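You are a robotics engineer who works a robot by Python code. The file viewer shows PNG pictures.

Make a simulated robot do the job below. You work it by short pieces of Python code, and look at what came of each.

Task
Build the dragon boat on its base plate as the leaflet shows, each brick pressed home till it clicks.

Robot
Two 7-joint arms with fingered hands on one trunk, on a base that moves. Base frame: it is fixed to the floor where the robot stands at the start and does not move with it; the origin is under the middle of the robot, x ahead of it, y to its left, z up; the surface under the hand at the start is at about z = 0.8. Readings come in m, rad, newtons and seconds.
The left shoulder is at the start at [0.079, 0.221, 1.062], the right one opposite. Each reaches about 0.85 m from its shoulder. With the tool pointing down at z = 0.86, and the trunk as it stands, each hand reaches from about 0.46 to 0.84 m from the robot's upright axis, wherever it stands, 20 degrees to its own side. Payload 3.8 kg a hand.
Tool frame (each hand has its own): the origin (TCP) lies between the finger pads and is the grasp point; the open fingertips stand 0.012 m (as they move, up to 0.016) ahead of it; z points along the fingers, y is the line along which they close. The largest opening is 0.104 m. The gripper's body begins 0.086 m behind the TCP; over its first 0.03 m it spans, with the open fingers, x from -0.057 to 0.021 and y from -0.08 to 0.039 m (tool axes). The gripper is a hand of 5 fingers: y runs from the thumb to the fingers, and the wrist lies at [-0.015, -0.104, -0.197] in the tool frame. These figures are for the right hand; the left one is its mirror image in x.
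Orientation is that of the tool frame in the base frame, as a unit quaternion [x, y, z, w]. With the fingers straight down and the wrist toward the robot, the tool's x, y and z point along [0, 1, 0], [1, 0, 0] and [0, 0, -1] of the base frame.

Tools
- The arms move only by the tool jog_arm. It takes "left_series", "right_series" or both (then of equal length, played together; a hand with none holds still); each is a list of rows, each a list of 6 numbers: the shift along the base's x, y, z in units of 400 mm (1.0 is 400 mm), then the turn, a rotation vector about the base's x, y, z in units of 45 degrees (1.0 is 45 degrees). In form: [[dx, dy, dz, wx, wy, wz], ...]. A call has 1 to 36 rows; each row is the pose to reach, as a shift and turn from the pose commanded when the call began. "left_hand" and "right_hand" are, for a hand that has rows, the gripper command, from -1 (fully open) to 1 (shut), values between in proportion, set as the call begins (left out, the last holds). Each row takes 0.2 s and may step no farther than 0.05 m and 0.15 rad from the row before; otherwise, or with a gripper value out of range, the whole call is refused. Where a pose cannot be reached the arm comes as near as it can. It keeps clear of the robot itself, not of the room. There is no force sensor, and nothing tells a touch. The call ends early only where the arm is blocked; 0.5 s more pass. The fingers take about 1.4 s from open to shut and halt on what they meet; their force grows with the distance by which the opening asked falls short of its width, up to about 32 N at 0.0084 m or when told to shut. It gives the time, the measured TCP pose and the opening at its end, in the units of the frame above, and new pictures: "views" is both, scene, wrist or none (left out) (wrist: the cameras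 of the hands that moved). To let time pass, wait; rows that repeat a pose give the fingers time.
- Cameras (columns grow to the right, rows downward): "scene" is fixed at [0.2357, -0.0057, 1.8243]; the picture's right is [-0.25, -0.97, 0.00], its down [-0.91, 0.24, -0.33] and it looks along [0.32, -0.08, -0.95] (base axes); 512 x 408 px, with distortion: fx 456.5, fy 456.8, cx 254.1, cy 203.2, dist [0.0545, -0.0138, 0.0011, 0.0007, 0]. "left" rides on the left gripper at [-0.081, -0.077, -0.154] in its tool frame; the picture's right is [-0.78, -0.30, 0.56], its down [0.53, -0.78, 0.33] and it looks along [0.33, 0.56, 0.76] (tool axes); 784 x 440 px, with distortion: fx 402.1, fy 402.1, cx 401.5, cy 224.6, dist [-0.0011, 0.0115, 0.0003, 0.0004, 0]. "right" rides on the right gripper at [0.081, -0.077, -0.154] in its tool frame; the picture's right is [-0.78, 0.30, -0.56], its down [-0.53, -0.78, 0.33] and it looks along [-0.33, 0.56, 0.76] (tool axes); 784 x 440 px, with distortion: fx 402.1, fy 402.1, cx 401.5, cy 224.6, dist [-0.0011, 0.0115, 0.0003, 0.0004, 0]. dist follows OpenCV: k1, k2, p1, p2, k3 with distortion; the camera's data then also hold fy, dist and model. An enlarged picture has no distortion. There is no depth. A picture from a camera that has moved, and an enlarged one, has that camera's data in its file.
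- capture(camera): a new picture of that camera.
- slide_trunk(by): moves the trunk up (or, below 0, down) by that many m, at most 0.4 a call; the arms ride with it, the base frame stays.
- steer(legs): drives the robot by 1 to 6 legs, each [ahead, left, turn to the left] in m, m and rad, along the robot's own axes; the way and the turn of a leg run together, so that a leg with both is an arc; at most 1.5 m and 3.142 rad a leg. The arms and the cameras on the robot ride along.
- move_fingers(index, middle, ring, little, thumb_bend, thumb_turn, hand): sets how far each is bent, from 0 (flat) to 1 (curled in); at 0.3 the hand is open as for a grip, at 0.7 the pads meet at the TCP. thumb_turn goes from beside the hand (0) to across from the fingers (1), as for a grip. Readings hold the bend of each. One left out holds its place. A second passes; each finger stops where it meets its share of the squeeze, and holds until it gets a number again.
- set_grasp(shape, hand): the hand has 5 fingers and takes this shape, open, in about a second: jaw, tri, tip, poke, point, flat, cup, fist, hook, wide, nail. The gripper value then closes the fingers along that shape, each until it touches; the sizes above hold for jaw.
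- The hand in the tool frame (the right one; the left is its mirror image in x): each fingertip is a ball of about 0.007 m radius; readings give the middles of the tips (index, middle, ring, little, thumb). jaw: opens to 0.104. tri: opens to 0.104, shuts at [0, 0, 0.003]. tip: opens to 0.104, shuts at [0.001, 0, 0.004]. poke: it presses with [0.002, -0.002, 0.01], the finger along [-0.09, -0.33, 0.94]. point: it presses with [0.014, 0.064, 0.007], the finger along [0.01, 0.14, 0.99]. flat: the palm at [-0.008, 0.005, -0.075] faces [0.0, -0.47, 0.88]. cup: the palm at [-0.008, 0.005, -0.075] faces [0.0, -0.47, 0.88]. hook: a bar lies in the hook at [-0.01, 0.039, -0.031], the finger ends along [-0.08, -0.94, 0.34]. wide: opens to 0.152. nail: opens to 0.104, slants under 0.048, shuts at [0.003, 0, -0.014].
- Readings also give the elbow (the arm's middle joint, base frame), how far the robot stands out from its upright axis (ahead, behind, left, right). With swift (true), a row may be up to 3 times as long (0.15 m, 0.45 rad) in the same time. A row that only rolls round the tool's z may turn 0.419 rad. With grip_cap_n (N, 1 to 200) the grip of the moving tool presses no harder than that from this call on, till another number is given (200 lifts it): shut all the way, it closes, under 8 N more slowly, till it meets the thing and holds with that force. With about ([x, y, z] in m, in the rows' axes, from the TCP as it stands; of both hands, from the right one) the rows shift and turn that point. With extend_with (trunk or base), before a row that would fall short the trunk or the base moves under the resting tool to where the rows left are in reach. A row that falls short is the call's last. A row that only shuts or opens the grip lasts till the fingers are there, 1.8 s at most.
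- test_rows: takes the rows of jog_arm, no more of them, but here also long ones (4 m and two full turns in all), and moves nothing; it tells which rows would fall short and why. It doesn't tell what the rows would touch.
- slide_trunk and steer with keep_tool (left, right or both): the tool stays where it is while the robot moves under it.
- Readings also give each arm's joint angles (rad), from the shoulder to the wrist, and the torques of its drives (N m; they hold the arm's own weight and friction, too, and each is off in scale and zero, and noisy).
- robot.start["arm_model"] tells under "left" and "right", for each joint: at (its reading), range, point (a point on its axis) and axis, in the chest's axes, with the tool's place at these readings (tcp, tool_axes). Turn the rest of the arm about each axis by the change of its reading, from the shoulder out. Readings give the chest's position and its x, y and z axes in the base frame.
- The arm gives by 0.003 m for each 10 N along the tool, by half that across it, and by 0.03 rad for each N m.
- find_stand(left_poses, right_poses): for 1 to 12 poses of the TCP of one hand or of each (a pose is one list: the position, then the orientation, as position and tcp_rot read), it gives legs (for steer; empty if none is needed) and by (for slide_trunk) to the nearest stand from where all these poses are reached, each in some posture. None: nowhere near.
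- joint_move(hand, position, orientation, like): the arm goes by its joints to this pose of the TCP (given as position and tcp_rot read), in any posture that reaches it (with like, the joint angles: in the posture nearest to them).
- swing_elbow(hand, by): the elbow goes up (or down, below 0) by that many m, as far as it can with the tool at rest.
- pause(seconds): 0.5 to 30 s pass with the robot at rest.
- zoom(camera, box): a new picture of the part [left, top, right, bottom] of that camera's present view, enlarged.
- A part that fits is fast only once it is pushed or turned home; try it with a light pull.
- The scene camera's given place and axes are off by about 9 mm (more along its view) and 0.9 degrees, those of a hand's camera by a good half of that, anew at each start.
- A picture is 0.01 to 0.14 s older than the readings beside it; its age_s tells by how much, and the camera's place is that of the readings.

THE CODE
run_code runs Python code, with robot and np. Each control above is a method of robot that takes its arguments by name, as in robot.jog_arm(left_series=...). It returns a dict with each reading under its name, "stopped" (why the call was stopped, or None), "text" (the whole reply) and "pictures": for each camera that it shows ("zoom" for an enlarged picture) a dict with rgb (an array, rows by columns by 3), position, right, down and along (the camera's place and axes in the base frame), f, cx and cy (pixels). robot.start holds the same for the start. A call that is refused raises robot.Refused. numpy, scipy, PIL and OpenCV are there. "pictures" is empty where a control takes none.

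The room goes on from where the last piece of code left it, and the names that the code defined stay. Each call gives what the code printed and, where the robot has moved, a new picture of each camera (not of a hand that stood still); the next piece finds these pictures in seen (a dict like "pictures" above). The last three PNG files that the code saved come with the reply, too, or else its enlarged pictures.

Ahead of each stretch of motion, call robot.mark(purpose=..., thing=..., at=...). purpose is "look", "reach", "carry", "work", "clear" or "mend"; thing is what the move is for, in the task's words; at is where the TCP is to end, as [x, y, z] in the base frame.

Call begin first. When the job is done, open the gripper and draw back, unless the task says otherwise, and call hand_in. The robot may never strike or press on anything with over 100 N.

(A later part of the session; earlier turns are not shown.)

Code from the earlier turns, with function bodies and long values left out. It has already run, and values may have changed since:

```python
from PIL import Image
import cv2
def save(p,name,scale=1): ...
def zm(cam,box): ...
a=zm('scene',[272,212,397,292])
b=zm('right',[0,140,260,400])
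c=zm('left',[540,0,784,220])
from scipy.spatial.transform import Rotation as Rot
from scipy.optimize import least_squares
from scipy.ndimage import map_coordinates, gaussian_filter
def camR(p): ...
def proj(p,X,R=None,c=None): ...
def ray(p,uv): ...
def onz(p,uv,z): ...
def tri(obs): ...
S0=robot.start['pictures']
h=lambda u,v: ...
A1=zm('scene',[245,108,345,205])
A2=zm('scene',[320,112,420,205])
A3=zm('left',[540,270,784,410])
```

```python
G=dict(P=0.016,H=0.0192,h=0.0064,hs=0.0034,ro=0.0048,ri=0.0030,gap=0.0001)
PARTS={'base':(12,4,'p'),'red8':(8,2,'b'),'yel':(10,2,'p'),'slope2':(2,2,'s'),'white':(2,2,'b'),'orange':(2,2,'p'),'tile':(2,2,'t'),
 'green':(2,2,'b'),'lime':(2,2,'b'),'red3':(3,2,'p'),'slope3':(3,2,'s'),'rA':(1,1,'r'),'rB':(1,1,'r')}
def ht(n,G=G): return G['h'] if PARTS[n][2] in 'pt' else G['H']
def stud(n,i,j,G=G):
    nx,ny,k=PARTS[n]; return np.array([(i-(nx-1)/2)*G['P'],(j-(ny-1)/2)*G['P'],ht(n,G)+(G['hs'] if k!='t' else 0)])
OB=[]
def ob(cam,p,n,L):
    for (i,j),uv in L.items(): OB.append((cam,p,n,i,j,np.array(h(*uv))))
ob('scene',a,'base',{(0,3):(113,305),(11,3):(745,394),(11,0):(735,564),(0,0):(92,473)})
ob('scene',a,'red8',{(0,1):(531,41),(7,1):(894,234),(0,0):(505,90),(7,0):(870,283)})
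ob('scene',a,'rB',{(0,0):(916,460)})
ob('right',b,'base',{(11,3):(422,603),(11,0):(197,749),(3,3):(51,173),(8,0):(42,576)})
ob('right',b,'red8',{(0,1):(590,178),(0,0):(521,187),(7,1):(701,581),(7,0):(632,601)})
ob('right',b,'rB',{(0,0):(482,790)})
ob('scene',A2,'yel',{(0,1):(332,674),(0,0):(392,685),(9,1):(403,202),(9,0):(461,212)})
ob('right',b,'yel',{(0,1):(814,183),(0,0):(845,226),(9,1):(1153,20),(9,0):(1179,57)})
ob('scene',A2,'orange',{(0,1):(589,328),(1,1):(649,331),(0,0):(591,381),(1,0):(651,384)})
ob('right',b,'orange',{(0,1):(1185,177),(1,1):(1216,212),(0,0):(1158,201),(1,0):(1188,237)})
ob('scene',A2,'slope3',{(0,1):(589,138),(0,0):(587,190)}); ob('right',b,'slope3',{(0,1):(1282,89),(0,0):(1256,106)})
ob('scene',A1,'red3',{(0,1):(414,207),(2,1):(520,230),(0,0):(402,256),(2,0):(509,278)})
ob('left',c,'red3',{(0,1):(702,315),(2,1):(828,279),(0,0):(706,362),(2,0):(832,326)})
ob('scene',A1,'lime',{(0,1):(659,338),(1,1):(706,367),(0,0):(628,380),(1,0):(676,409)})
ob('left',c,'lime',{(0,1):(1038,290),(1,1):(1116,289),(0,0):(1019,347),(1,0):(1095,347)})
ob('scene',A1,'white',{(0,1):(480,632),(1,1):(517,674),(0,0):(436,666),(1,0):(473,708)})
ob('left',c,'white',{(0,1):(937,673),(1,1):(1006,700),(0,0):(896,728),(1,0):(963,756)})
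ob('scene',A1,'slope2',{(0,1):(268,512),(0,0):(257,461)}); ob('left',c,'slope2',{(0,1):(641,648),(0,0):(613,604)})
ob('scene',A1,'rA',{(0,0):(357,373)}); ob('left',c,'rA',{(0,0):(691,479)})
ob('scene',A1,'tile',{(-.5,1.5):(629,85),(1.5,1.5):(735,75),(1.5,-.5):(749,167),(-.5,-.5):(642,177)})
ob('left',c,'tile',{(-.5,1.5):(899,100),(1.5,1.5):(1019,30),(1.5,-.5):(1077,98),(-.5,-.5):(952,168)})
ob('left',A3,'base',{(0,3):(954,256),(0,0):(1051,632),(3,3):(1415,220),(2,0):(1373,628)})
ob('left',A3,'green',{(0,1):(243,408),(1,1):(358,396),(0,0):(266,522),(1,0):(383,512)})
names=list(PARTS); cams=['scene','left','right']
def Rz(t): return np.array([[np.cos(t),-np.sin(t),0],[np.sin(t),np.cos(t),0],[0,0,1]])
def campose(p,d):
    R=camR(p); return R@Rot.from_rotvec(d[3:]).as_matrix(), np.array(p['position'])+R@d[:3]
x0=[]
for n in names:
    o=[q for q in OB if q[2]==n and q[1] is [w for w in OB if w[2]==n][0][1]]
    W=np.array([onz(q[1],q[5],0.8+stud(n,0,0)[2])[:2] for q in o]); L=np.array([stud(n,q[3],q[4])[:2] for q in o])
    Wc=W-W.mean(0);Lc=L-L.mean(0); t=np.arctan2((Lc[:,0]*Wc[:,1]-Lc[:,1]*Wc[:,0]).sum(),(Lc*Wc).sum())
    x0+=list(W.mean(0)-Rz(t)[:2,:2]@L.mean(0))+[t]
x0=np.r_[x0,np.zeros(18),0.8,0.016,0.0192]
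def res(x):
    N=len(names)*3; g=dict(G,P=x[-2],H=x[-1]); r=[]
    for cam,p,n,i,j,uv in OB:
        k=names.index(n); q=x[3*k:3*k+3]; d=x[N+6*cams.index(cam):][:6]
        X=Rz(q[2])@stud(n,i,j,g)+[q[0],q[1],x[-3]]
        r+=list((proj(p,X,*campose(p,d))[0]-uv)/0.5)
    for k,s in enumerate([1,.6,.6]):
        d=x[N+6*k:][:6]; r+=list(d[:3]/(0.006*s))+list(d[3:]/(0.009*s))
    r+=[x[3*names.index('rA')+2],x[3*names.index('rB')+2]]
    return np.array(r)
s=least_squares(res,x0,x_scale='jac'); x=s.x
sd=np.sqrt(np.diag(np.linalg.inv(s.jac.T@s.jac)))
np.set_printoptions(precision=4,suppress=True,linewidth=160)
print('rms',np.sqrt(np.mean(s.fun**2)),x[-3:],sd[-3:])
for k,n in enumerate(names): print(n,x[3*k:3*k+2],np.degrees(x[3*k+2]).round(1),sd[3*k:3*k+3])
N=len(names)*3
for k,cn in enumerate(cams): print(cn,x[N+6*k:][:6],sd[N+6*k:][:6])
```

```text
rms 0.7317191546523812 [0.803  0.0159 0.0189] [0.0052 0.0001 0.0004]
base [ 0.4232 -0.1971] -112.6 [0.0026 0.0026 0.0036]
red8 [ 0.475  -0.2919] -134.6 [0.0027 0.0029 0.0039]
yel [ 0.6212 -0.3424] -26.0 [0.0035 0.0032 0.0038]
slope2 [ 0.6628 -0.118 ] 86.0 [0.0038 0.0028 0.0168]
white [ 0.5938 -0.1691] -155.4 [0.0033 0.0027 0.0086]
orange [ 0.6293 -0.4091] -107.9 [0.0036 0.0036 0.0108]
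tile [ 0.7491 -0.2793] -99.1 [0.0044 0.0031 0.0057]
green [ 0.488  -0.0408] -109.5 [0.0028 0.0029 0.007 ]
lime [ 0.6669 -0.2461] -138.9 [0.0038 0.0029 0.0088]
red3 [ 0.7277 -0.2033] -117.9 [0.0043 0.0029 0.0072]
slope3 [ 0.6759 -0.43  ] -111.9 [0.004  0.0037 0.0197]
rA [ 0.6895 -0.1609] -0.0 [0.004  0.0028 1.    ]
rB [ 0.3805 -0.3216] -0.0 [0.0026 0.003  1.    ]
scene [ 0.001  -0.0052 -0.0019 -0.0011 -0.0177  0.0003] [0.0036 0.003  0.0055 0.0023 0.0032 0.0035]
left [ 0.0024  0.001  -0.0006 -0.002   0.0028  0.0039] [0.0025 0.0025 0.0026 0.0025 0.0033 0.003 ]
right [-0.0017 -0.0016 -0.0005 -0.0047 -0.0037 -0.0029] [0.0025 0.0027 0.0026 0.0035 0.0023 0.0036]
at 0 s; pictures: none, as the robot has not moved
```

```python
POS={n:x[3*k:3*k+3].copy() for k,n in enumerate(names)}; ZT=x[-3]
CAL={cn:x[N+6*k:][:6].copy() for k,cn in enumerate(cams)}
R0=np.array([[0,1,0],[1,0,0],[0,0,-1.]]).T
def Rtool(deg): return Rz(np.radians(deg))@R0
def quat(R): return Rot.from_matrix(R).as_quat()
st=robot.start
def FK(hand,q,chest=None):
    m=st['arm_model'][hand]; chest=chest or st
    R=np.eye(3); t=np.zeros(3); pts=[]
    for i in range(7):
        ax=np.array(m['axis'][i]);ax/=np.linalg.norm(ax); p=np.array(m['point'][i])
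        pts.append(R@p+t)
        Ri=Rot.from_rotvec(ax*(q[i]-m['at'][i])).as_matrix()
        t=t+R@(p-Ri@p); R=R@Ri
    C=np.array(chest['chest axes']).T; c0=np.array(chest['chest position'])
    return C@(R@m['tcp']+t)+c0, C@R@np.array(m['tool_axes']).T, [C@p+c0 for p in pts]
print(FK('right',st['right_joint angles'])[:2])
def IK(hand,p,R,q0,chest=None,w=0.002):
    m=st['arm_model'][hand]; lo,hi=np.array(m['range']).T
    def f(q):
        pp,RR,_=FK(hand,q,chest); return np.r_[pp-p,0.3*Rot.from_matrix(RR@R.T).as_rotvec(),w*(q-q0)]
    s=least_squares(f,np.clip(q0,lo+1e-3,hi-1e-3),bounds=(lo,hi)); return s.x,np.linalg.norm(s.fun[:6])
def site(col,row=1.5,b=None):
    b=POS['base'] if b is None else b
    return np.array([b[0],b[1],0])+Rz(b[2])@np.array([(col-5.5)*G['P'],(row-1.5)*G['P'],0])
TG={'red8':(POS['red8'],.82,-44.6),'yel':(POS['yel'],.815,64),'slope2':(POS['slope2'],.82,-4),'white':(POS['white'],.82,24.6),'orange':(POS['orange'],.815,72),
'tile':(POS['tile'],.815,-9),'green':(POS['green'],.82,-19.5),'slope3':(POS['slope3'],.82,-22),'rB':(POS['rB'],.82,67),'rB2':(POS['rB'],.82,-22),'rA':(POS['rA'],.82,30),
'hull':(site(5.5),.825,-22.6),'tail':(site(0.5),.87,-22.6),'head':(site(9),.94,-22.6),'horn':(site(8),.95,67.4),'tailrev':(site(1.5),.85,157.4),'slope2rev':(POS['slope2'],.82,176)}
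for k,(p,z_,yw) in TG.items():
    pose=[float(p[0]),float(p[1]),z_]+list(map(float,quat(Rtool(yw))))
    q,e=IK('right',np.array(pose[:3]),Rtool(yw),np.array(st['right_joint angles']))
    r=robot.find_stand(right_poses=[pose])
    print(k,q.round(2),round(e,4),r['text'][:200])
```

```text
(array([ 0.4352, -0.3955,  1.0562]), array([[-0.0008,  0.9999, -0.0014],
       [ 1.    ,  0.0008, -0.0001],
       [-0.0001, -0.0014, -0.9999]]))
red8 [ 0.56  0.84 -0.34  2.28  0.34 -1.96  1.29] 0.0001 legs: []
by: 0.0
yel [ 1.08  0.63 -0.21  1.11  1.22 -1.65 -1.1 ] 0.0001 legs: [[0.075, 0.0, 0.0]]
by: 0.0
slope2 [-1.14  2.57  1.18  1.53  1.11 -1.    1.24] 0.0001 legs: []
by: 0.0
white [ 0.86  0.58 -0.44  1.82  0.75 -1.44  0.13] 0.0 legs: []
by: 0.0
orange [ 1.36  0.6  -0.19  0.61  1.09 -1.75 -1.52] 0.0003 legs: [[0.075, -0.075, 0.0]]
by: -0.1
tile [ 1.24  0.37 -0.45  1.03  0.41 -1.27  0.32] 0.0001 legs: [[0.075, 0.0, 0.0]]
by: 0.0
green [-1.15  2.57  1.28  2.12  0.98 -1.52  1.95] 0.0151 legs: []
by: 0.0
slope3 [ 1.01  0.69 -0.29  1.3   0.5  -1.35  0.41] 0.0001 legs: []
by: -0.1
rB [-0.07  0.89  0.53  2.17  1.59 -1.6  -0.85] 0.0 legs: []
by: 0.0
rB2 [-0.19  0.99  0.4   2.51  0.67 -1.58  0.91] 0.0281 legs: []
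by: 0.1
rA [ 1.12  0.37 -0.47  1.31  0.76 -1.35 -0.17] 0.0001 legs: []
by: -0.1
hull [-0.67  2.11  0.75  2.51  0.93 -1.36  1.94] 0.0005 legs: []
by: 0.0
tail [-0.64  2.44  0.94  2.34  1.22 -1.35  2.02] 0.0001 legs: []
by: 0.0
head [-0.07  1.85  0.62  2.51  1.34 -1.48  1.5 ] 0.0146 legs: []
by: 0.1
horn [ 0.65  1.04  0.07  2.2   1.73 -1.68 -0.38] 0.0 legs: []
by: 0.0
tailrev [ 1.37  0.65 -1.01  1.61  1.88 -2.01 -1.7 ] 0.0001 legs: []
by: 0.0
slope2rev [ 1.77 -0.05 -1.61  0.2   1.8  -2.01 -2.79] 0.0623 legs: [[0.15, 0.075, 0.0]]
by: -0.1
at 0 s; pictures: scene
```

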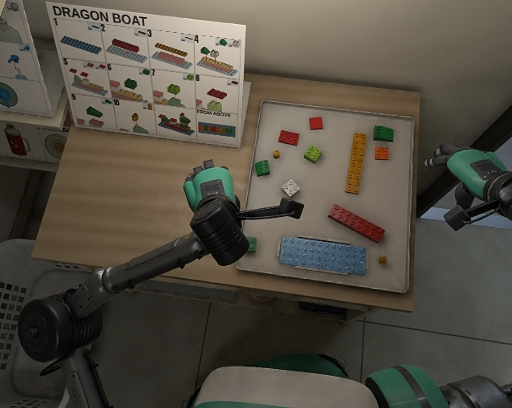

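```python
CMD={hd:(np.array(st[hd+'_position'],float),Rot.from_quat(st[hd+'_tcp_rot']).as_matrix()) for hd in('left','right')}
def row(hd,p,R):
    p0,R_=CMD[hd]
    return [float(v) for v in np.r_[(np.array(p)-p0)/0.4,Rot.from_matrix(R@R_.T).as_rotvec()/(np.pi/4)]]
def test(hd,L):
    return robot.test_rows(**{hd+'_series':[row(hd,p,R) for p,R in L]})
def P3(p,z): return np.array([p[0],p[1],z])
for hd in ('right','left'):
  for k,(p,z_,yw) in TG.items():
    r=test(hd,[(P3(p,max(z_+.03,.95)),Rtool(yw)),(P3(p,z_),Rtool(yw))])
    print(hd,k,r['text'][:420].replace('\n',' | '))
```

```text
th the robot looks for a place from which the rows are in reach) | right fingertips at the last pose, as now bent (base frame): [[0.437, -0.337, 0.817], [0.432, -0.353, 0.816], [0.425, -0.369, 0.82], [0.418, -0.382, 0.839], [0.326
right rA every row is in reach | right fingertips at the last pose, as now bent (base frame): [[0.737, -0.126, 0.817], [0.747, -0.14, 0.816], [0.755, -0.155, 0.82], [0.761, -0.169, 0.839], [0.639, -0.19, 0.818]]
right hull every row is in reach | right fingertips at the last pose, as now bent (base frame): [[0.48, -0.213, 0.822], [0.474, -0.229, 0.821], [0.467, -0.245, 0.825], [0.46, -0.258, 0.844], [0.369, -0.174, 0.823]]
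right tail every row is in reach | right fingertips at the last pose, as now bent (base frame): [[0.51, -0.139, 0.867], [0.505, -0.155, 0.866], [0.498, -0.171, 0.87], [0.49, -0.184, 0.889], [0.4, -0.1, 0.868]]
right head right hand would fall short: row 1, 2 (row 1: joint 4 at its end (1 is at the shoulder); short by 0.012 m and 0.017 rad; the last pose is in reach with the trunk moved by -0.1 m; with extend_with the robot looks for a place from which the rows are in reach) | right fingertips at the last pose, as now bent (base frame): [[0.458, -0.265, 0.937], [0.453, -0.281, 0.936], [0.446, -0.297, 0.94], [0.438, -0.31, 0.959], [0.348
right horn every row is in reach | right fingertips at the last pose, as now bent (base frame): [[0.425, -0.178, 0.947], [0.441, -0.183, 0.946], [0.457, -0.19, 0.95], [0.47, -0.197, 0.969], [0.386, -0.288, 0.948]]
right tailrev every row is in reach | right fingertips at the last pose, as now bent (base frame): [[0.393, -0.12, 0.847], [0.398, -0.104, 0.846], [0.405, -0.089, 0.85], [0.412, -0.076, 0.869], [0.503, -0.16, 0.848]]
right slope2rev right hand would fall short: row 1, 2 (row 1: joint 5, 6 at its end (1 is at the shoulder); short by 0.09 m and 0.716 rad; no clear posture reaches the last pose from here; it does with the base 0.1 m ahead and 0.0 to the left and the trunk moved by -0.15; with extend_with the robot looks for a place from which the rows are in reach) | right fingertips at the last pose, as now bent (base frame): [[0.605, -0.119, 0.817]
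left red8 every row is in reach | left fingertips at the last pose, as now bent (base frame): [[0.512, -0.336, 0.817], [0.525, -0.325, 0.816], [0.538, -0.314, 0.82], [0.546, -0.301, 0.839], [0.433, -0.25, 0.819]]
left yel left hand would fall short: row 1, 2 (row 1: joint 2 at its end (1 is at the shoulder); short by 0.193 m and 0.576 rad; no clear posture reaches the last pose from here; it does with the base 0.212 m ahead and -0.212 to the left; with extend_with the robot looks for a place from which the rows are in reach) | left fingertips at the last pose, as now bent (base frame): [[0.652, -0.292, 0.812], [0.638, -0.284, 0.811], [0
left slope2 every row is in reach | left fingertips at the last pose, as now bent (base frame): [[0.721, -0.128, 0.817], [0.723, -0.111, 0.816], [0.725, -0.094, 0.82], [0.723, -0.079, 0.839], [0.604, -0.113, 0.819]]
left white every row is in reach | left fingertips at the last pose, as now bent (base frame): [[0.649, -0.15, 0.817], [0.643, -0.134, 0.816], [0.637, -0.118, 0.82], [0.628, -0.106, 0.839], [0.541, -0.193, 0.819]]
left orange left hand would fall short: row 1, 2 (row 1: joint 2 at its end (1 is at the shoulder); short by 0.256 m and 0.733 rad; no clear posture reaches the last pose from here; it does with the base 0.0 m ahead and -0.45 to the left; with extend_with the robot looks for a place from which the rows are in reach) | left fingertips at the last pose, as now bent (base frame): [[0.653, -0.355, 0.812], [0.637, -0.349, 0.811], [0.62
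left tile left hand would fall short: row 1, 2 (row 1: joint 2 at its end (1 is at the shoulder); short by 0.147 m and 0.052 rad; no clear posture reaches the last pose from here; it does with the base 0.141 m ahead and -0.141 to the left; with extend_with the robot looks for a place from which the rows are in reach) | left fingertips at the last pose, as now bent (base frame): [[0.806, -0.294, 0.812], [0.809, -0.277, 0.811], [0
left green every row is in reach | left fingertips at the last pose, as now bent (base frame): [[0.541, -0.065, 0.817], [0.548, -0.05, 0.816], [0.554, -0.034, 0.82], [0.557, -0.019, 0.839], [0.433, -0.021, 0.819]]
left slope3 left hand would fall short: row 1, 2 (row 1: joint 2 at its end (1 is at the shoulder); short by 0.223 m and 0.175 rad; no clear posture reaches the last pose from here; it does with the base 0.141 m ahead and -0.141 to the left and the trunk moved by -0.15; with extend_with the robot looks for a place from which the rows are in reach) | left fingertips at the last pose, as now bent (base frame): [[0.728, -0.457, 0.817
left rB left hand would fall short: row 1, 2 (row 1: joint 2 at its end (1 is at the shoulder); short by 0.145 m and 0.471 rad; no clear posture reaches the last pose from here; it does with the base 0.0 m ahead and -0.2 to the left; with extend_with the robot looks for a place from which the rows are in reach) | left fingertips at the last pose, as now bent (base frame): [[0.409, -0.27, 0.817], [0.394, -0.262, 0.816], [0.379,
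left rB2 left hand would fall short: row 1, 2 (row 1: joint 2 at its end (1 is at the shoulder); short by 0.021 m and 0.017 rad; no clear posture reaches the last pose from here; it does with the base -0.071 m ahead and -0.071 to the left; it does with the tool turned by [-0.244, -0.105, 0.0] rad about the base axes; with extend_with the robot looks for a place from which the rows are in reach) | left fingertips at the last pos
left rA left hand would fall short: row 1, 2 (row 1: joint 2 at its end (1 is at the shoulder); short by 0.055 m and 0.105 rad; no clear posture reaches the last pose from here; it does with the base 0.071 m ahead and -0.071 to the left; it does with the tool turned by [-0.454, -0.262, 0.0] rad about the base axes; with extend_with the robot looks for a place from which the rows are in reach) | left fingertips at the last pose
left hull every row is in reach | left fingertips at the last pose, as now bent (base frame): [[0.475, -0.224, 0.822], [0.482, -0.209, 0.821], [0.49, -0.194, 0.825], [0.493, -0.179, 0.844], [0.369, -0.174, 0.824]]
left tail every row is in reach | left fingertips at the last pose, as now bent (base frame): [[0.506, -0.151, 0.867], [0.513, -0.135, 0.866], [0.52, -0.12, 0.87], [0.523, -0.105, 0.889], [0.4, -0.1, 0.869]]
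left head every row is in reach | left fingertips at the last pose, as now bent (base frame): [[0.453, -0.276, 0.937], [0.461, -0.261, 0.936], [0.468, -0.245, 0.94], [0.471, -0.23, 0.959], [0.348, -0.226, 0.939]]
left horn left hand would fall short: row 1, 2 (row 1: joint 2, 6 at its end (1 is at the shoulder); short by 0.066 m and 0.279 rad; no clear posture reaches the last pose from here; it does with the base 0.0 m ahead and -0.1 to the left; it does with the tool turned by [-0.489, 0.209, 0.0] rad about the base axes; with extend_with the robot looks for a place from which the rows are in reach) | left fingertips at the last pose, 
left tailrev left hand would fall short: row 1, 2 (row 1: the arm would meet the robot's body; short by 0.074 m and 1.082 rad; the last pose is in reach with the trunk moved by -0.05 m; with extend_with the robot looks for a place from which the rows are in reach) | left fingertips at the last pose, as now bent (base frame): [[0.397, -0.11, 0.847], [0.389, -0.125, 0.846], [0.382, -0.14, 0.85], [0.379, -0.155, 0.869], [0.503, -0.16,
left slope2rev left hand would fall short: row 1, 2 (row 1: joint 2, 6 at its end (1 is at the shoulder); short by 0.131 m and 1.693 rad; no clear posture reaches the last pose from here; it does with the base 0.2 m ahead and 0.0 to the left and the trunk moved by -0.15; with extend_with the robot looks for a place from which the rows are in reach) | left fingertips at the last pose, as now bent (base frame): [[0.606, -0.107, 0.817],
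at 0 s; pictures: scene
```

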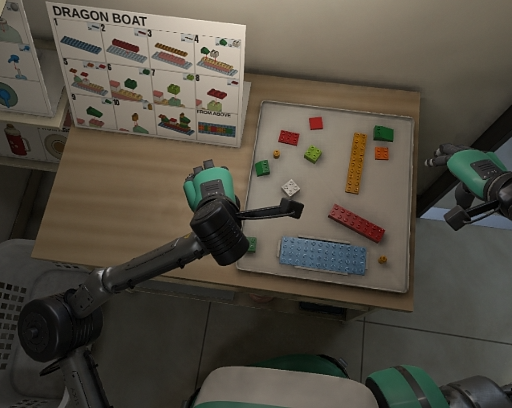

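```python
def test(hd,L):
    return robot.test_rows(**{hd+'_series':[row(hd,p,R) for p,R in L]})['text'].split('\n')[0]
for k,(p,z_,yw) in TG.items():
    print(k,test('right',[(P3(p,max(z_+.03,.9)),Rtool(yw)),(P3(p,z_),Rtool(yw))])[:260])
print(st['text'])
```

```text
red8 every row is in reach
yel every row is in reach
slope2 every row is in reach
white every row is in reach
orange every row is in reach
tile every row is in reach
green right hand would fall short: row 1, 2 (row 1: the arm would meet the other arm; short by 0.016 m and 0.017 rad; another posture of the arm reaches the last pose; with extend_with the robot looks for a place from which the rows are in reach)
slope3 every row is in reach
rB every row is in reach
rB2 right hand would fall short: row 1, 2 (row 1: joint 4 at its end (1 is at the shoulder); short by 0.052 m and 0.122 rad; the last pose is in reach with the trunk moved by 0.05 m; with extend_with the robot looks for a place from which the rows are in reach)
rA every row is in reach
hull every row is in reach
tail every row is in reach
head right hand would fall short: row 1, 2 (row 1: joint 4 at its end (1 is at the shoulder); short by 0.012 m and 0.017 rad; the last pose is in reach with the trunk moved by -0.1 m; with extend_with the robot looks for a place from which the rows are in reach)
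horn every row is in reach
tailrev every row is in reach
slope2rev right hand would fall short: row 1, 2 (row 1: joint 6 at its end (1 is at the shoulder); short by 0.09 m and 0.698 rad; no clear posture reaches the last pose from here; it does with the base 0.1 m ahead and 0.0 to the left and the trunk moved by -0.15; with e
t: 0.0
left_position: [0.4969, -0.0083, 1.0775]
left_tcp_rot: [0.707, 0.707, 0.001, 0.0]
left_finger_gap: 0.1038
left_shape: jaw
left_bend: [0.3, 0.3, 0.3, 0.3, 0.3, 0.97]
left_fingertips: [[-0.0058, 0.0579, 0.0026], [0.0106, 0.0586, 0.0042], [0.0277, 0.0605, -0.0006], [0.0436, 0.057, -0.019], [0.0003, -0.0594, 0.0019]]
left_joint angles: [1.876, 0.293, -0.997, 1.787, 1.054, -2.011, 1.211]
left_joint torques: [14.46, -1.22, 5.95, -0.22, -0.59, 0.36, 0.3]
left_elbow: [0.3616, 0.2843, 1.0958]
right_position: [0.4342, -0.3973, 1.0555]
right_tcp_rot: [0.706, 0.708, 0.0, 0.0]
right_finger_gap: 0.1034
right_shape: jaw
right_bend: [0.3, 0.3, 0.3, 0.3, 0.3, 0.97]
right_fingertips: [[0.0066, 0.0579, 0.0037], [-0.0119, 0.0587, 0.0038], [-0.0279, 0.0589, 0.0002], [-0.0432, 0.057, -0.0188], [0.0002, -0.0591, 0.0009]]
right_joint angles: [0.319, 1.41, 0.646, 2.07, 1.485, -1.696, 0.401]
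right_joint torques: [5.2, 12.92, 6.62, -1.1, -0.49, 0.55, -0.1]
right_elbow: [0.1051, -0.5116, 1.0375]
trunk travel left (down, up): [-0.15, 0.306]
robot x, y, heading: [-0.0005, -0.001, -0.002]
stands out: [0.574, 0.316, 0.35, 0.58]
chest position: [0.0411, 0.0013, 1.0726]
chest axes: [[0.97, 0.0, -0.243], [0.0, 1.0, 0.0001], [0.243, -0.0001, 0.97]]
at 0 s; pictures: scene
```

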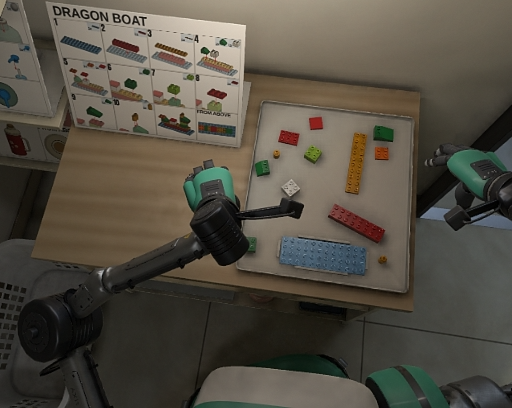

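```python
CAMT={}
for hd in('left','right'):
    p0,R_=CMD[hd]; p=S0[hd]
    CAMT[hd]=(R_.T@camR(p),R_.T@(np.array(p['position'])-p0)); print(hd,CAMT[hd])
for uv in [(33,258),(414,310),(75,126),(238,146),(262,100),(418,115),(408,292),(236,268)]: print(uv,onz(S0['scene'],uv,0.80))
def campic(hd,p,R):
    Rc=R@CAMT[hd][0]; return dict(position=p+R@CAMT[hd][1],right=Rc[:,0],down=Rc[:,1],along=Rc[:,2],f=402.1,cx=401.5,cy=224.6)
ql=np.array(st['left_joint angles']); lo,hi=np.array(st['arm_model']['left']['range']).T
tgt=P3(site(5.5),0.85)
for cpos in ([0.46,0.22,1.0],[0.42,0.2,1.0],[0.55,0.22,1.02],[0.5,0.2,1.05]):
    def f(q):
        p,R,pts=FK('left',q); cp=campic('left',p,R); uv=proj(cp,tgt)[0]
        return np.r_[(cp['position']-cpos)/0.02,(uv-[600,170])/[40,40],(q-ql)/0.6,max(0,0.17-p[1])/0.01,max(0,0.92-p[2])/0.01,max(0,p[0]-0.62)/0.01]
    s=least_squares(f,np.clip(ql,lo+.16,hi-.16),bounds=(lo+.15,hi-.15)); p,R,pts=FK('left',s.x); cp=campic('left',p,R)
    print(s.x.round(2),'tcp',p,'cam',cp['position'],proj(cp,tgt),'rot',np.degrees(Rot.from_matrix(R@R0.T).as_rotvec()).round(),'elbow',pts[3],'wrist',pts[5],'z',R[:,2])
```

```text
left (array([[-0.7751,  0.5362,  0.3342],
       [-0.298 , -0.7766,  0.555 ],
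       [ 0.5572,  0.3306,  0.7618]]), array([-0.0811, -0.0758, -0.1553]))
right (array([[-0.777 , -0.5338, -0.3337],
       [ 0.2958, -0.7775,  0.555 ],
       [-0.5557,  0.3325,  0.762 ]]), array([ 0.0821, -0.0764, -0.1551]))
(33, 258) [0.5769 0.4203 0.8   ]
(414, 310) [ 0.2517 -0.3694  0.8   ]
(75, 126) [0.8874 0.2867 0.8   ]
(238, 146) [ 0.7321 -0.094   0.8   ]
(262, 100) [ 0.8429 -0.1851  0.8   ]
(418, 115) [ 0.7003 -0.5535  0.8   ]
(408, 292) [ 0.2911 -0.371   0.8   ]
(236, 268) [ 0.4376 -0.0161  0.8   ]
[ 0.42  0.66  0.1   2.04  1.81 -1.86  1.4 ] tcp [0.3767 0.1572 0.9135] cam [0.4829 0.2614 1.033 ] [[632.9111 131.9125]] rot [-59.  62.  19.] elbow [0.1487 0.4047 0.8437] wrist [0.4281 0.3524 1.0099] z [-0.5643 -0.8215 -0.0815]
[ 0.62  0.35  0.16  1.92  1.41 -1.7  -0.08] tcp [0.4883 0.1543 0.9103] cam [0.415  0.2534 1.0561] [[643.2199 137.3295]] rot [-41.  -2. -43.] elbow [0.2064 0.3268 0.82  ] wrist [0.4639 0.3452 1.0245] z [-0.2206 -0.6033 -0.7664]
[ 0.85  0.76 -0.32  1.65  1.9  -1.86  1.21] tcp [0.4433 0.1615 0.9175] cam [0.5658 0.2454 1.0375] [[634.821 141.206]] rot [-53.  67.  13.] elbow [0.2266 0.4166 0.8994] wrist [0.5257 0.3443 1.0168] z [-0.6867 -0.7215 -0.089 ]
[ 0.75  0.68 -0.14  1.82  1.7  -1.86  0.98] tcp [0.4372 0.1586 0.9174] cam [0.5146 0.2335 1.075 ] [[642.7517 131.8344]] rot [-50.  49.  -1.] elbow [0.2169 0.4019 0.8758] wrist [0.4925 0.3351 1.0433] z [-0.6635 -0.6644 -0.344 ]
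at 0 s; pictures: none, as the robot has not moved
```

```python
from scipy.spatial.transform import Slerp
LAST=dict(st); LOG=[]
def gv(w): return float(np.clip(1-w/0.052,-1,1))
def meas(hd='right',r=None):
    r=r or LAST; return np.array(r[hd+'_position'],float),Rot.from_quat(r[hd+'_tcp_rot']).as_matrix()
def show(r,hd='right'):
    p,R=meas(hd,r); pc,Rc=CMD[hd]
    print('t',r['t'],'stopped',r['stopped'],'pos',p,'err mm',((p-pc)*1e3).round(1),'rot err deg',np.degrees(Rot.from_matrix(R@Rc.T).as_rotvec()).round(2),'gap',r[hd+'_finger_gap'])
    print('   q',r[hd+'_joint angles'],'tau',r[hd+'_joint torques'],'chest',r['chest position'])
    print('   tips',r[hd+'_fingertips'],'bend',r[hd+'_bend'])
def line(hd,p,R,n,ease=True,p0=None,R_=None):
    p0=CMD[hd][0] if p0 is None else p0; R_=CMD[hd][1] if R_ is None else R_
    rv=Rot.from_matrix(R@R_.T).as_rotvec(); out=[]
    for k in range(1,n+1):
        u=k/n; u=0.5*u+0.5*(u*u*(3-2*u)) if ease else u
        out.append((p0+(np.array(p)-p0)*u,Rot.from_rotvec(rv*u).as_matrix()@R_))
    return out
def jog(right=None,left=None,grip=None,views='none',quiet=False,**kw):
    global LAST
    A={}
    if right: A['right_series']=[row('right',p,R) for p,R in right]
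    if left: A['left_series']=[row('left',p,R) for p,R in left]
    if grip is not None: A['right_hand']=grip
    if views!='none': A['views']=views
    r=robot.jog_arm(**A,**kw); LAST=r
    if right: CMD['right']=(np.array(right[-1][0],float),right[-1][1])
    if left: CMD['left']=(np.array(left[-1][0],float),left[-1][1])
    LOG.append((r,dict(CMD)))
    if not quiet: show(r)
    if r['stopped']: print(r['text'])
    return r
def tst(right=None,left=None):
    A={}
    if right: A['right_series']=[row('right',p,R) for p,R in right]
    if left: A['left_series']=[row('left',p,R) for p,R in left]
    t=robot.test_rows(**A)['text'].split('\n')[0]; print(t); return t.startswith('every row')
RL=Rot.from_rotvec(np.radians([-41,-2,-43])).as_matrix()@R0; pL=np.array([0.49,0.18,0.93])
print(proj(campic('left',pL,RL),[tgt,P3(site(0),.81),P3(site(11),.81),P3(site(8),.93)]))
pR=P3(POS['red8'],0.875); RR=Rtool(np.degrees(POS['red8'][2])+90)
Lr=line('right',pR,RR,12); Ll=line('left',pL,RL,12)
if tst(Lr,Ll):
    robot.mark(purpose='reach',thing='red 2x8 brick',at=list(map(float,pR)))
    r=robot.set_grasp(shape='tri',hand='right'); show(r)
    r=jog(Lr,Ll,grip=gv(0.056),views='both'); show(r,'left')
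```

```text
[[644.3822 145.3274]
 [585.0665 203.7998]
 [674.9035 152.49  ]
 [692.2444  62.7384]]
every row is in reach
t 0.9 stopped None pos [ 0.4341 -0.3973  1.0556] err mm [-0.1  0.   0.1] rot err deg [ 0.    0.   -0.16] gap 0.1021
   q [0.319, 1.41, 0.646, 2.072, 1.485, -1.696, 0.401] tau [5.05, 12.98, 6.62, -1.1, -0.46, 0.55, -0.1] chest [0.0411, 0.0013, 1.0727]
   tips [[0.009, 0.0584, 0.0029], [-0.0087, 0.0592, 0.0041], [-0.024, -0.0071, -0.0531], [-0.0371, -0.009, -0.0545], [0.0002, -0.0591, 0.0009]] bend [0.31, 0.3, 0.93, 0.92, 0.3, 0.97]
t 3.8 stopped None pos [ 0.4759 -0.2917  0.8752] err mm [0.9 0.2 0.2] rot err deg [-0.3   0.12  0.16] gap 0.0551
   q [-0.291, 2.145, 0.485, 2.292, 1.215, -1.339, 1.936] tau [8.01, 6.11, 6.48, -2.73, -1.05, -0.1, -0.12] chest [0.042, 0.0002, 1.0714]
   tips [[0.0079, 0.0343, 0.0033], [-0.0094, 0.0349, 0.0031], [-0.0254, -0.0075, -0.0553], [-0.0366, -0.0083, -0.0608], [-0.0005, -0.0362, 0.0023]] bend [0.49, 0.48, 0.95, 0.96, 0.49, 1.0]
t 3.8 stopped None pos [0.4903 0.1812 0.9309] err mm [0.3 1.2 0.9] rot err deg [-0.24 -0.07  0.14] gap 0.1038
   q [0.712, 1.114, -0.297, 1.885, 2.056, -1.112, -0.183] tau [10.33, 6.34, 6.65, 2.13, 0.75, 0.69, 0.27] chest [0.042, 0.0002, 1.0714]
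   tips [[-0.0058, 0.0579, 0.0026], [0.0106, 0.0586, 0.0042], [0.0277, 0.0605, -0.0006], [0.0436, 0.057, -0.019], [0.0003, -0.0594, 0.0019]] bend [0.3, 0.3, 0.3, 0.3, 0.3, 0.97]
at 4 s; pictures: scene, right, left
```

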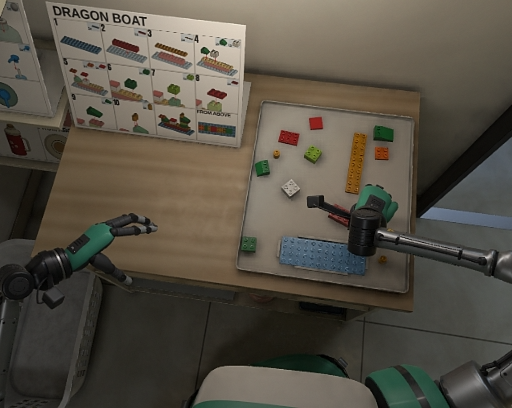

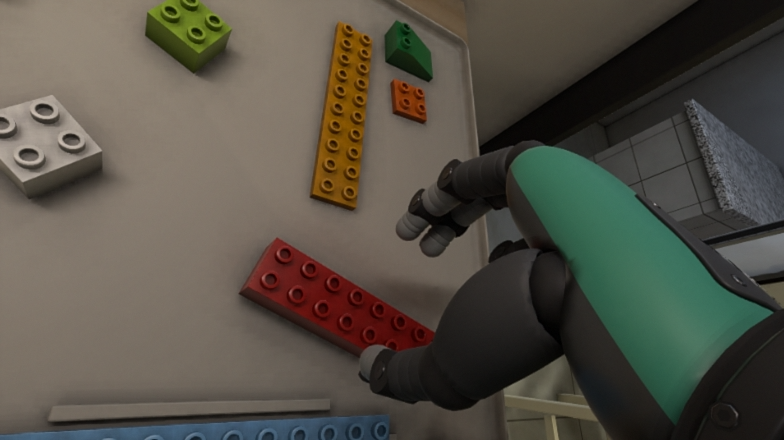

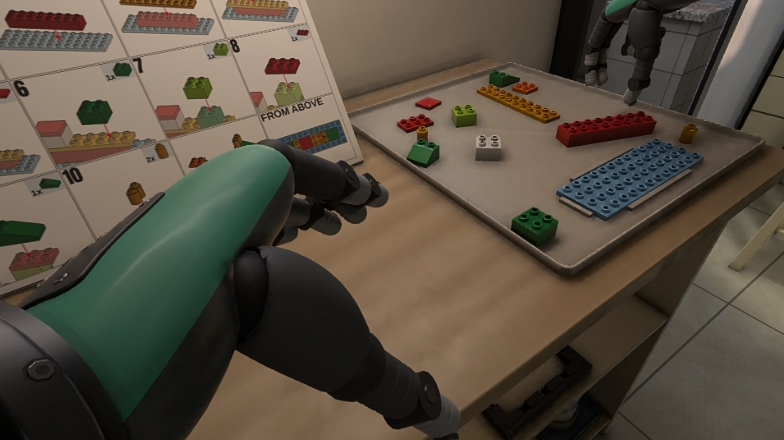

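```python
G.update(P=0.0159,H=0.0191,h=0.00637,lip=0.0034)
def model(n,g=None):
    g=g or G; nx,ny,k=PARTS[n]; P=g['P']; a_=nx*P/2-g['gap']; b_=ny*P/2-g['gap']; H=ht(n,g)
    X=[];T=[];N1=[];N2=[];K=[]
    def edge(p,q,n1,n2,m,kind):
        p=np.array(p,float);q=np.array(q,float); u=(np.arange(m)+1)/(m+1)
        X.append(p+u[:,None]*(q-p)); t=(q-p)/np.linalg.norm(q-p)
        T.append(np.tile(t,(m,1)));N1.append(np.tile(n1,(m,1)));N2.append(np.tile(n2,(m,1)));K.append(np.full(m,kind))
    def circ(cx,cy,z,r,m,kind,n1=None):
        t=np.arange(m)*2*np.pi/m; e=np.stack([np.cos(t),np.sin(t),0*t],1)
        X.append(e*r+[cx,cy,z]);T.append(np.stack([-np.sin(t),np.cos(t),0*t],1));N1.append(np.tile([0,0,1.] if n1 is None else n1,(m,1)));N2.append(e if kind<2 else np.tile([0,0,1.],(m,1)));K.append(np.full(m,kind))
    U=[0,0,1.];D=[0,0,-1.]
    if k=='r':
        circ(0,0,H,a_,28,0);circ(0,0,0,a_,28,1,D)
    else:
        if k=='s': prof=[(-a_,0),(-a_,H),(-a_+P,H),(a_,g['lip']),(a_,0)]
        else: prof=[(-a_,0),(-a_,H),(a_,H),(a_,0)]
        m=len(prof); nr=[]
        for i in range(m):
            d=np.subtract(prof[(i+1)%m],prof[i]); d=d/np.linalg.norm(d); nr.append([-d[1],0,d[0]])
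        for i in range(m):
            p,q=prof[i],prof[(i+1)%m]; vert=abs(nr[i][2])<.01
            cnt=(5 if (k in 'bs' and not(k=='s' and i==3)) else 2) if vert else (nx*5 if not(k=='s' and i<3) else (5 if i==1 else (nx-1)*5))
            for sg in(-1,1): edge([p[0],sg*b_,p[1]],[q[0],sg*b_,q[1]],nr[i],[0,sg,0],cnt,1 if i==m-1 else 0)
            edge([p[0],-b_,p[1]],[p[0],b_,p[1]],nr[i],nr[i-1],ny*5,1 if p[1]==0 else 0)
    if k!='t':
        for i in range(nx if k!='s' else 1):
            for j in range(ny):
                s=stud(n,i,j,g); circ(*s,g['ro'],12,2); circ(*s,g['ri'],12,3)
    return [np.concatenate(v) for v in (X,T,N1,N2,K)]
def occl(n,pose,Xw,c,g=G,shrink=0.0004):
    R,t=pose; o=R.T@(c-t); Y=(Xw-t)@R; d=Y-o
    nx,ny,k=PARTS[n]; P=g['P']; H=ht(n,g); a_=nx*P/2-shrink;b_=ny*P/2-shrink
    pl=[([1,0,0],a_),([-1,0,0],a_),([0,1,0],b_),([0,-1,0],b_),([0,0,1],H-shrink),([0,0,-1],-shrink)]
    if k=='r': pl=pl[4:]+[([np.cos(u),np.sin(u),0],a_-0.0003) for u in np.arange(12)*np.pi/6]
    if k=='s':
        nn=np.array([H-g['lip'],0,(nx-1)*P]);nn/=np.linalg.norm(nn); pl.append((nn,nn@[nx*P/2,0,g['lip']]-shrink))
    t0=np.zeros(len(Y));t1=np.ones(len(Y))
    for nn,dd in pl:
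        nn=np.array(nn,float); den=d@nn; tt=(dd-o@nn)/np.where(abs(den)<1e-12,1e-12,den)
        t0=np.where(den<0,np.maximum(t0,tt),t0);t1=np.where(den>=0,np.minimum(t1,tt),t1)
    hit=t0<t1
    if k!='t':
        for i in range(nx if k!='s' else 1):
            for j in range(ny):
                s=stud(n,i,j,g)
                za=(H-o[2])/d[:,2]; zb=(H+g['hs']-0.0003-o[2])/d[:,2]
                l=np.clip(np.minimum(za,zb),0,1);u=np.clip(np.maximum(za,zb),0,1)
                tt=np.clip(((s[:2]-o[:2])@d[:,:2].T)/(d[:,:2]**2).sum(1),l,u)
                hit|=(u>l)&(np.linalg.norm(o[:2]+tt[:,None]*d[:,:2]-s[:2],axis=1)<g['ro']+0.0002)
    return hit
def visible(pic,cp,n,poses,g=G):
    X,T,N1,N2,K=model(n,g); R,t=poses[n]; Xw=X@R.T+t; v=cp[1]-Xw; v/=np.linalg.norm(v,axis=1)[:,None]
    ok=(((N1@R.T)*v).sum(1)>0.06)|(((N2@R.T)*v).sum(1)>0.06)
    uv=proj(pic,Xw,*cp); hh,ww=pic['rgb'].shape[:2]
    ok&=(uv[:,0]>6)&(uv[:,0]<ww-7)&(uv[:,1]>6)&(uv[:,1]<hh-7)&(((Xw-cp[1])@cp[0][:,2])>0.02)
    idx=np.where(ok)[0]
    for m_,ps in poses.items():
        if len(idx) and np.linalg.norm(ps[1]-t)<0.2: idx=idx[~occl(m_,ps,Xw[idx],cp[1],g)]
    t2=proj(pic,Xw[idx]+1e-4*T[idx]@R.T,*cp)-uv[idx]; t2/=np.linalg.norm(t2,axis=1)[:,None]+1e-12
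    return idx,uv[idx],t2,K[idx]
def match(pic,cp,n,poses,k,g=G,thr=0.012,mask=None):
    if 'blur' not in pic: pic['blur']=gaussian_filter(np.sqrt(pic['rgb'].astype(np.float32)/255),(0.8,0.8,0))
    idx,uv,t2,K=visible(pic,cp,n,poses,g)
    if mask is not None and len(idx):
        m_=mask(uv); idx,uv,t2,K=idx[m_],uv[m_],t2[m_],K[m_]
    if not len(idx): return None
    nr=np.stack([-t2[:,1],t2[:,0]],1); s=np.arange(-k-1,k+1.01,0.5)
    pr=0
    for o in(-1.2,0,1.2):
        Q=uv[:,None]+s[None,:,None]*nr[:,None]+o*t2[:,None]
        pr=pr+np.stack([map_coordinates(pic['blur'][...,ch],[Q[...,1],Q[...,0]],order=1,mode='nearest') for ch in range(3)],-1)/3
    gm=np.linalg.norm(pr[:,2:]-pr[:,:-2],axis=-1); s=s[1:-1]
    pk=(gm[:,1:-1]>=gm[:,:-2])&(gm[:,1:-1]>=gm[:,2:]); sc=gm[:,1:-1]*pk*np.exp(-0.5*(s[1:-1]/(0.7*k))**2)
    j=sc.argmax(1)+1; I=np.arange(len(j)); y0,y1,y2=gm[I,j-1],gm[I,j],gm[I,j+1]
    off=s[j]+0.5*np.clip(0.5*(y0-y2)/np.minimum(y0-2*y1+y2,-1e-9),-1,1)
    ok=(y1>thr)&(sc.max(1)>0)
    return dict(n=n,idx=idx[ok],uv=(uv+off[:,None]*nr)[ok],nr=nr[ok],K=K[ok],off=off[ok],nvis=len(idx))
def overlay(pic,cp,poses,ns=None,name=None,scale=2,g=G):
    im=cv2.resize(pic['rgb'],None,fx=scale,fy=scale,interpolation=cv2.INTER_CUBIC)
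    im=(255*(im/255.)**0.75).astype(np.uint8)
    for n in ns or poses:
        idx,uv,t2,K=visible(pic,cp,n,poses,g)
        for u in uv: cv2.circle(im,tuple(np.round(((u+.5)*scale-.5)*16).astype(int).tolist()),20,(0,255,255),-1,cv2.LINE_AA,4)
    if name: Image.fromarray(im).save(name)
    return im
def flat(q,z): return (Rz(q[2]),np.array([q[0],q[1],z]))
POSES={n:flat(POS[n],ZT) for n in names}
def zoomat(cam,Xs,margin=12,full=None):
    full=full or seen[cam]; uv=proj(full,Xs,*campose(full,CAL[cam])); hh,ww=full['rgb'].shape[:2]
    l=uv.min(0)-margin;u=uv.max(0)+margin; c_=(l+u)/2; sc=max((u-l)[0]/ww,(u-l)[1]/hh,1/6); hw=np.array([ww,hh])*sc/2
    c_=np.clip(c_,hw,np.array([ww,hh])-hw) if sc<1 else np.array([ww,hh])/2; hw=np.minimum(hw,np.array([ww,hh])/2)
    p=zm(cam,[int(round(v)) for v in np.r_[c_-hw,c_+hw]]); p['cam']=cam; p['t']=LAST['t']; return p
def corners(n,poses=None):
    R,t=(poses or POSES)[n]; nx,ny,k=PARTS[n]
    return np.array([[i*nx*G['P']/2,j*ny*G['P']/2,z] for i in(-1,1) for j in(-1,1) for z in(0,ht(n)+G['hs'])])@R.T+t
def cz(cam,ns,**k): return zoomat(cam,np.concatenate([corners(n) for n in ns]),**k)
for p,cn in((a,'scene'),(A1,'scene'),(A2,'scene'),(b,'right'),(c,'left'),(A3,'left')): p['cam']=cn;p['t']=0
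PICS=[a,A1,A2,b,c,A3]
new=[cz('left',['base','red8']),cz('left',['white','slope2','lime','tile','red3']),cz('left',['yel','slope3']),cz('left',['green']),cz('right',['red8']),cz('right',['yel','slope3','orange']),cz('right',['white','lime']),cz('scene',['green'])]
PICS+=new
for p,nm in zip((new[0],new[4],new[1]),'abc'): overlay(p,campose(p,CAL[p['cam']]),POSES,name=nm+'.png')
for hd in('left','right'):
    p0,R_=meas(hd); p=seen[hd]; print(hd,R_.T@(np.array(p['position'])-p0),np.degrees(Rot.from_matrix(CAMT[hd][0].T@R_.T@camR(p)).as_rotvec()))
print({k:v for k,v in seen['scene'].items() if k!='rgb'})
```

```text
left [-0.0829 -0.0776 -0.1529] [-0.0001 -0.0096 -0.0991]
right [ 0.0812 -0.078  -0.1548] [-0.0463  0.0328  0.106 ]
{'position': array([ 0.2357, -0.0057,  1.8243]), 'right': array([-0.2525, -0.9676,  0.    ]), 'down': array([-0.9149,  0.2387, -0.3256]), 'along': array([ 0.3151, -0.0822, -0.9455]), 'f': 456.5, 'cx': 254.1, 'cy': 203.2, 'fy': 456.8, 'dist': array([ 0.0545, -0.0138,  0.0011,  0.0007,  0.    ]), 'model': 'radial', 'age_s': 0.109}
at 4 s; pictures: a.png, b.png, c.png
```

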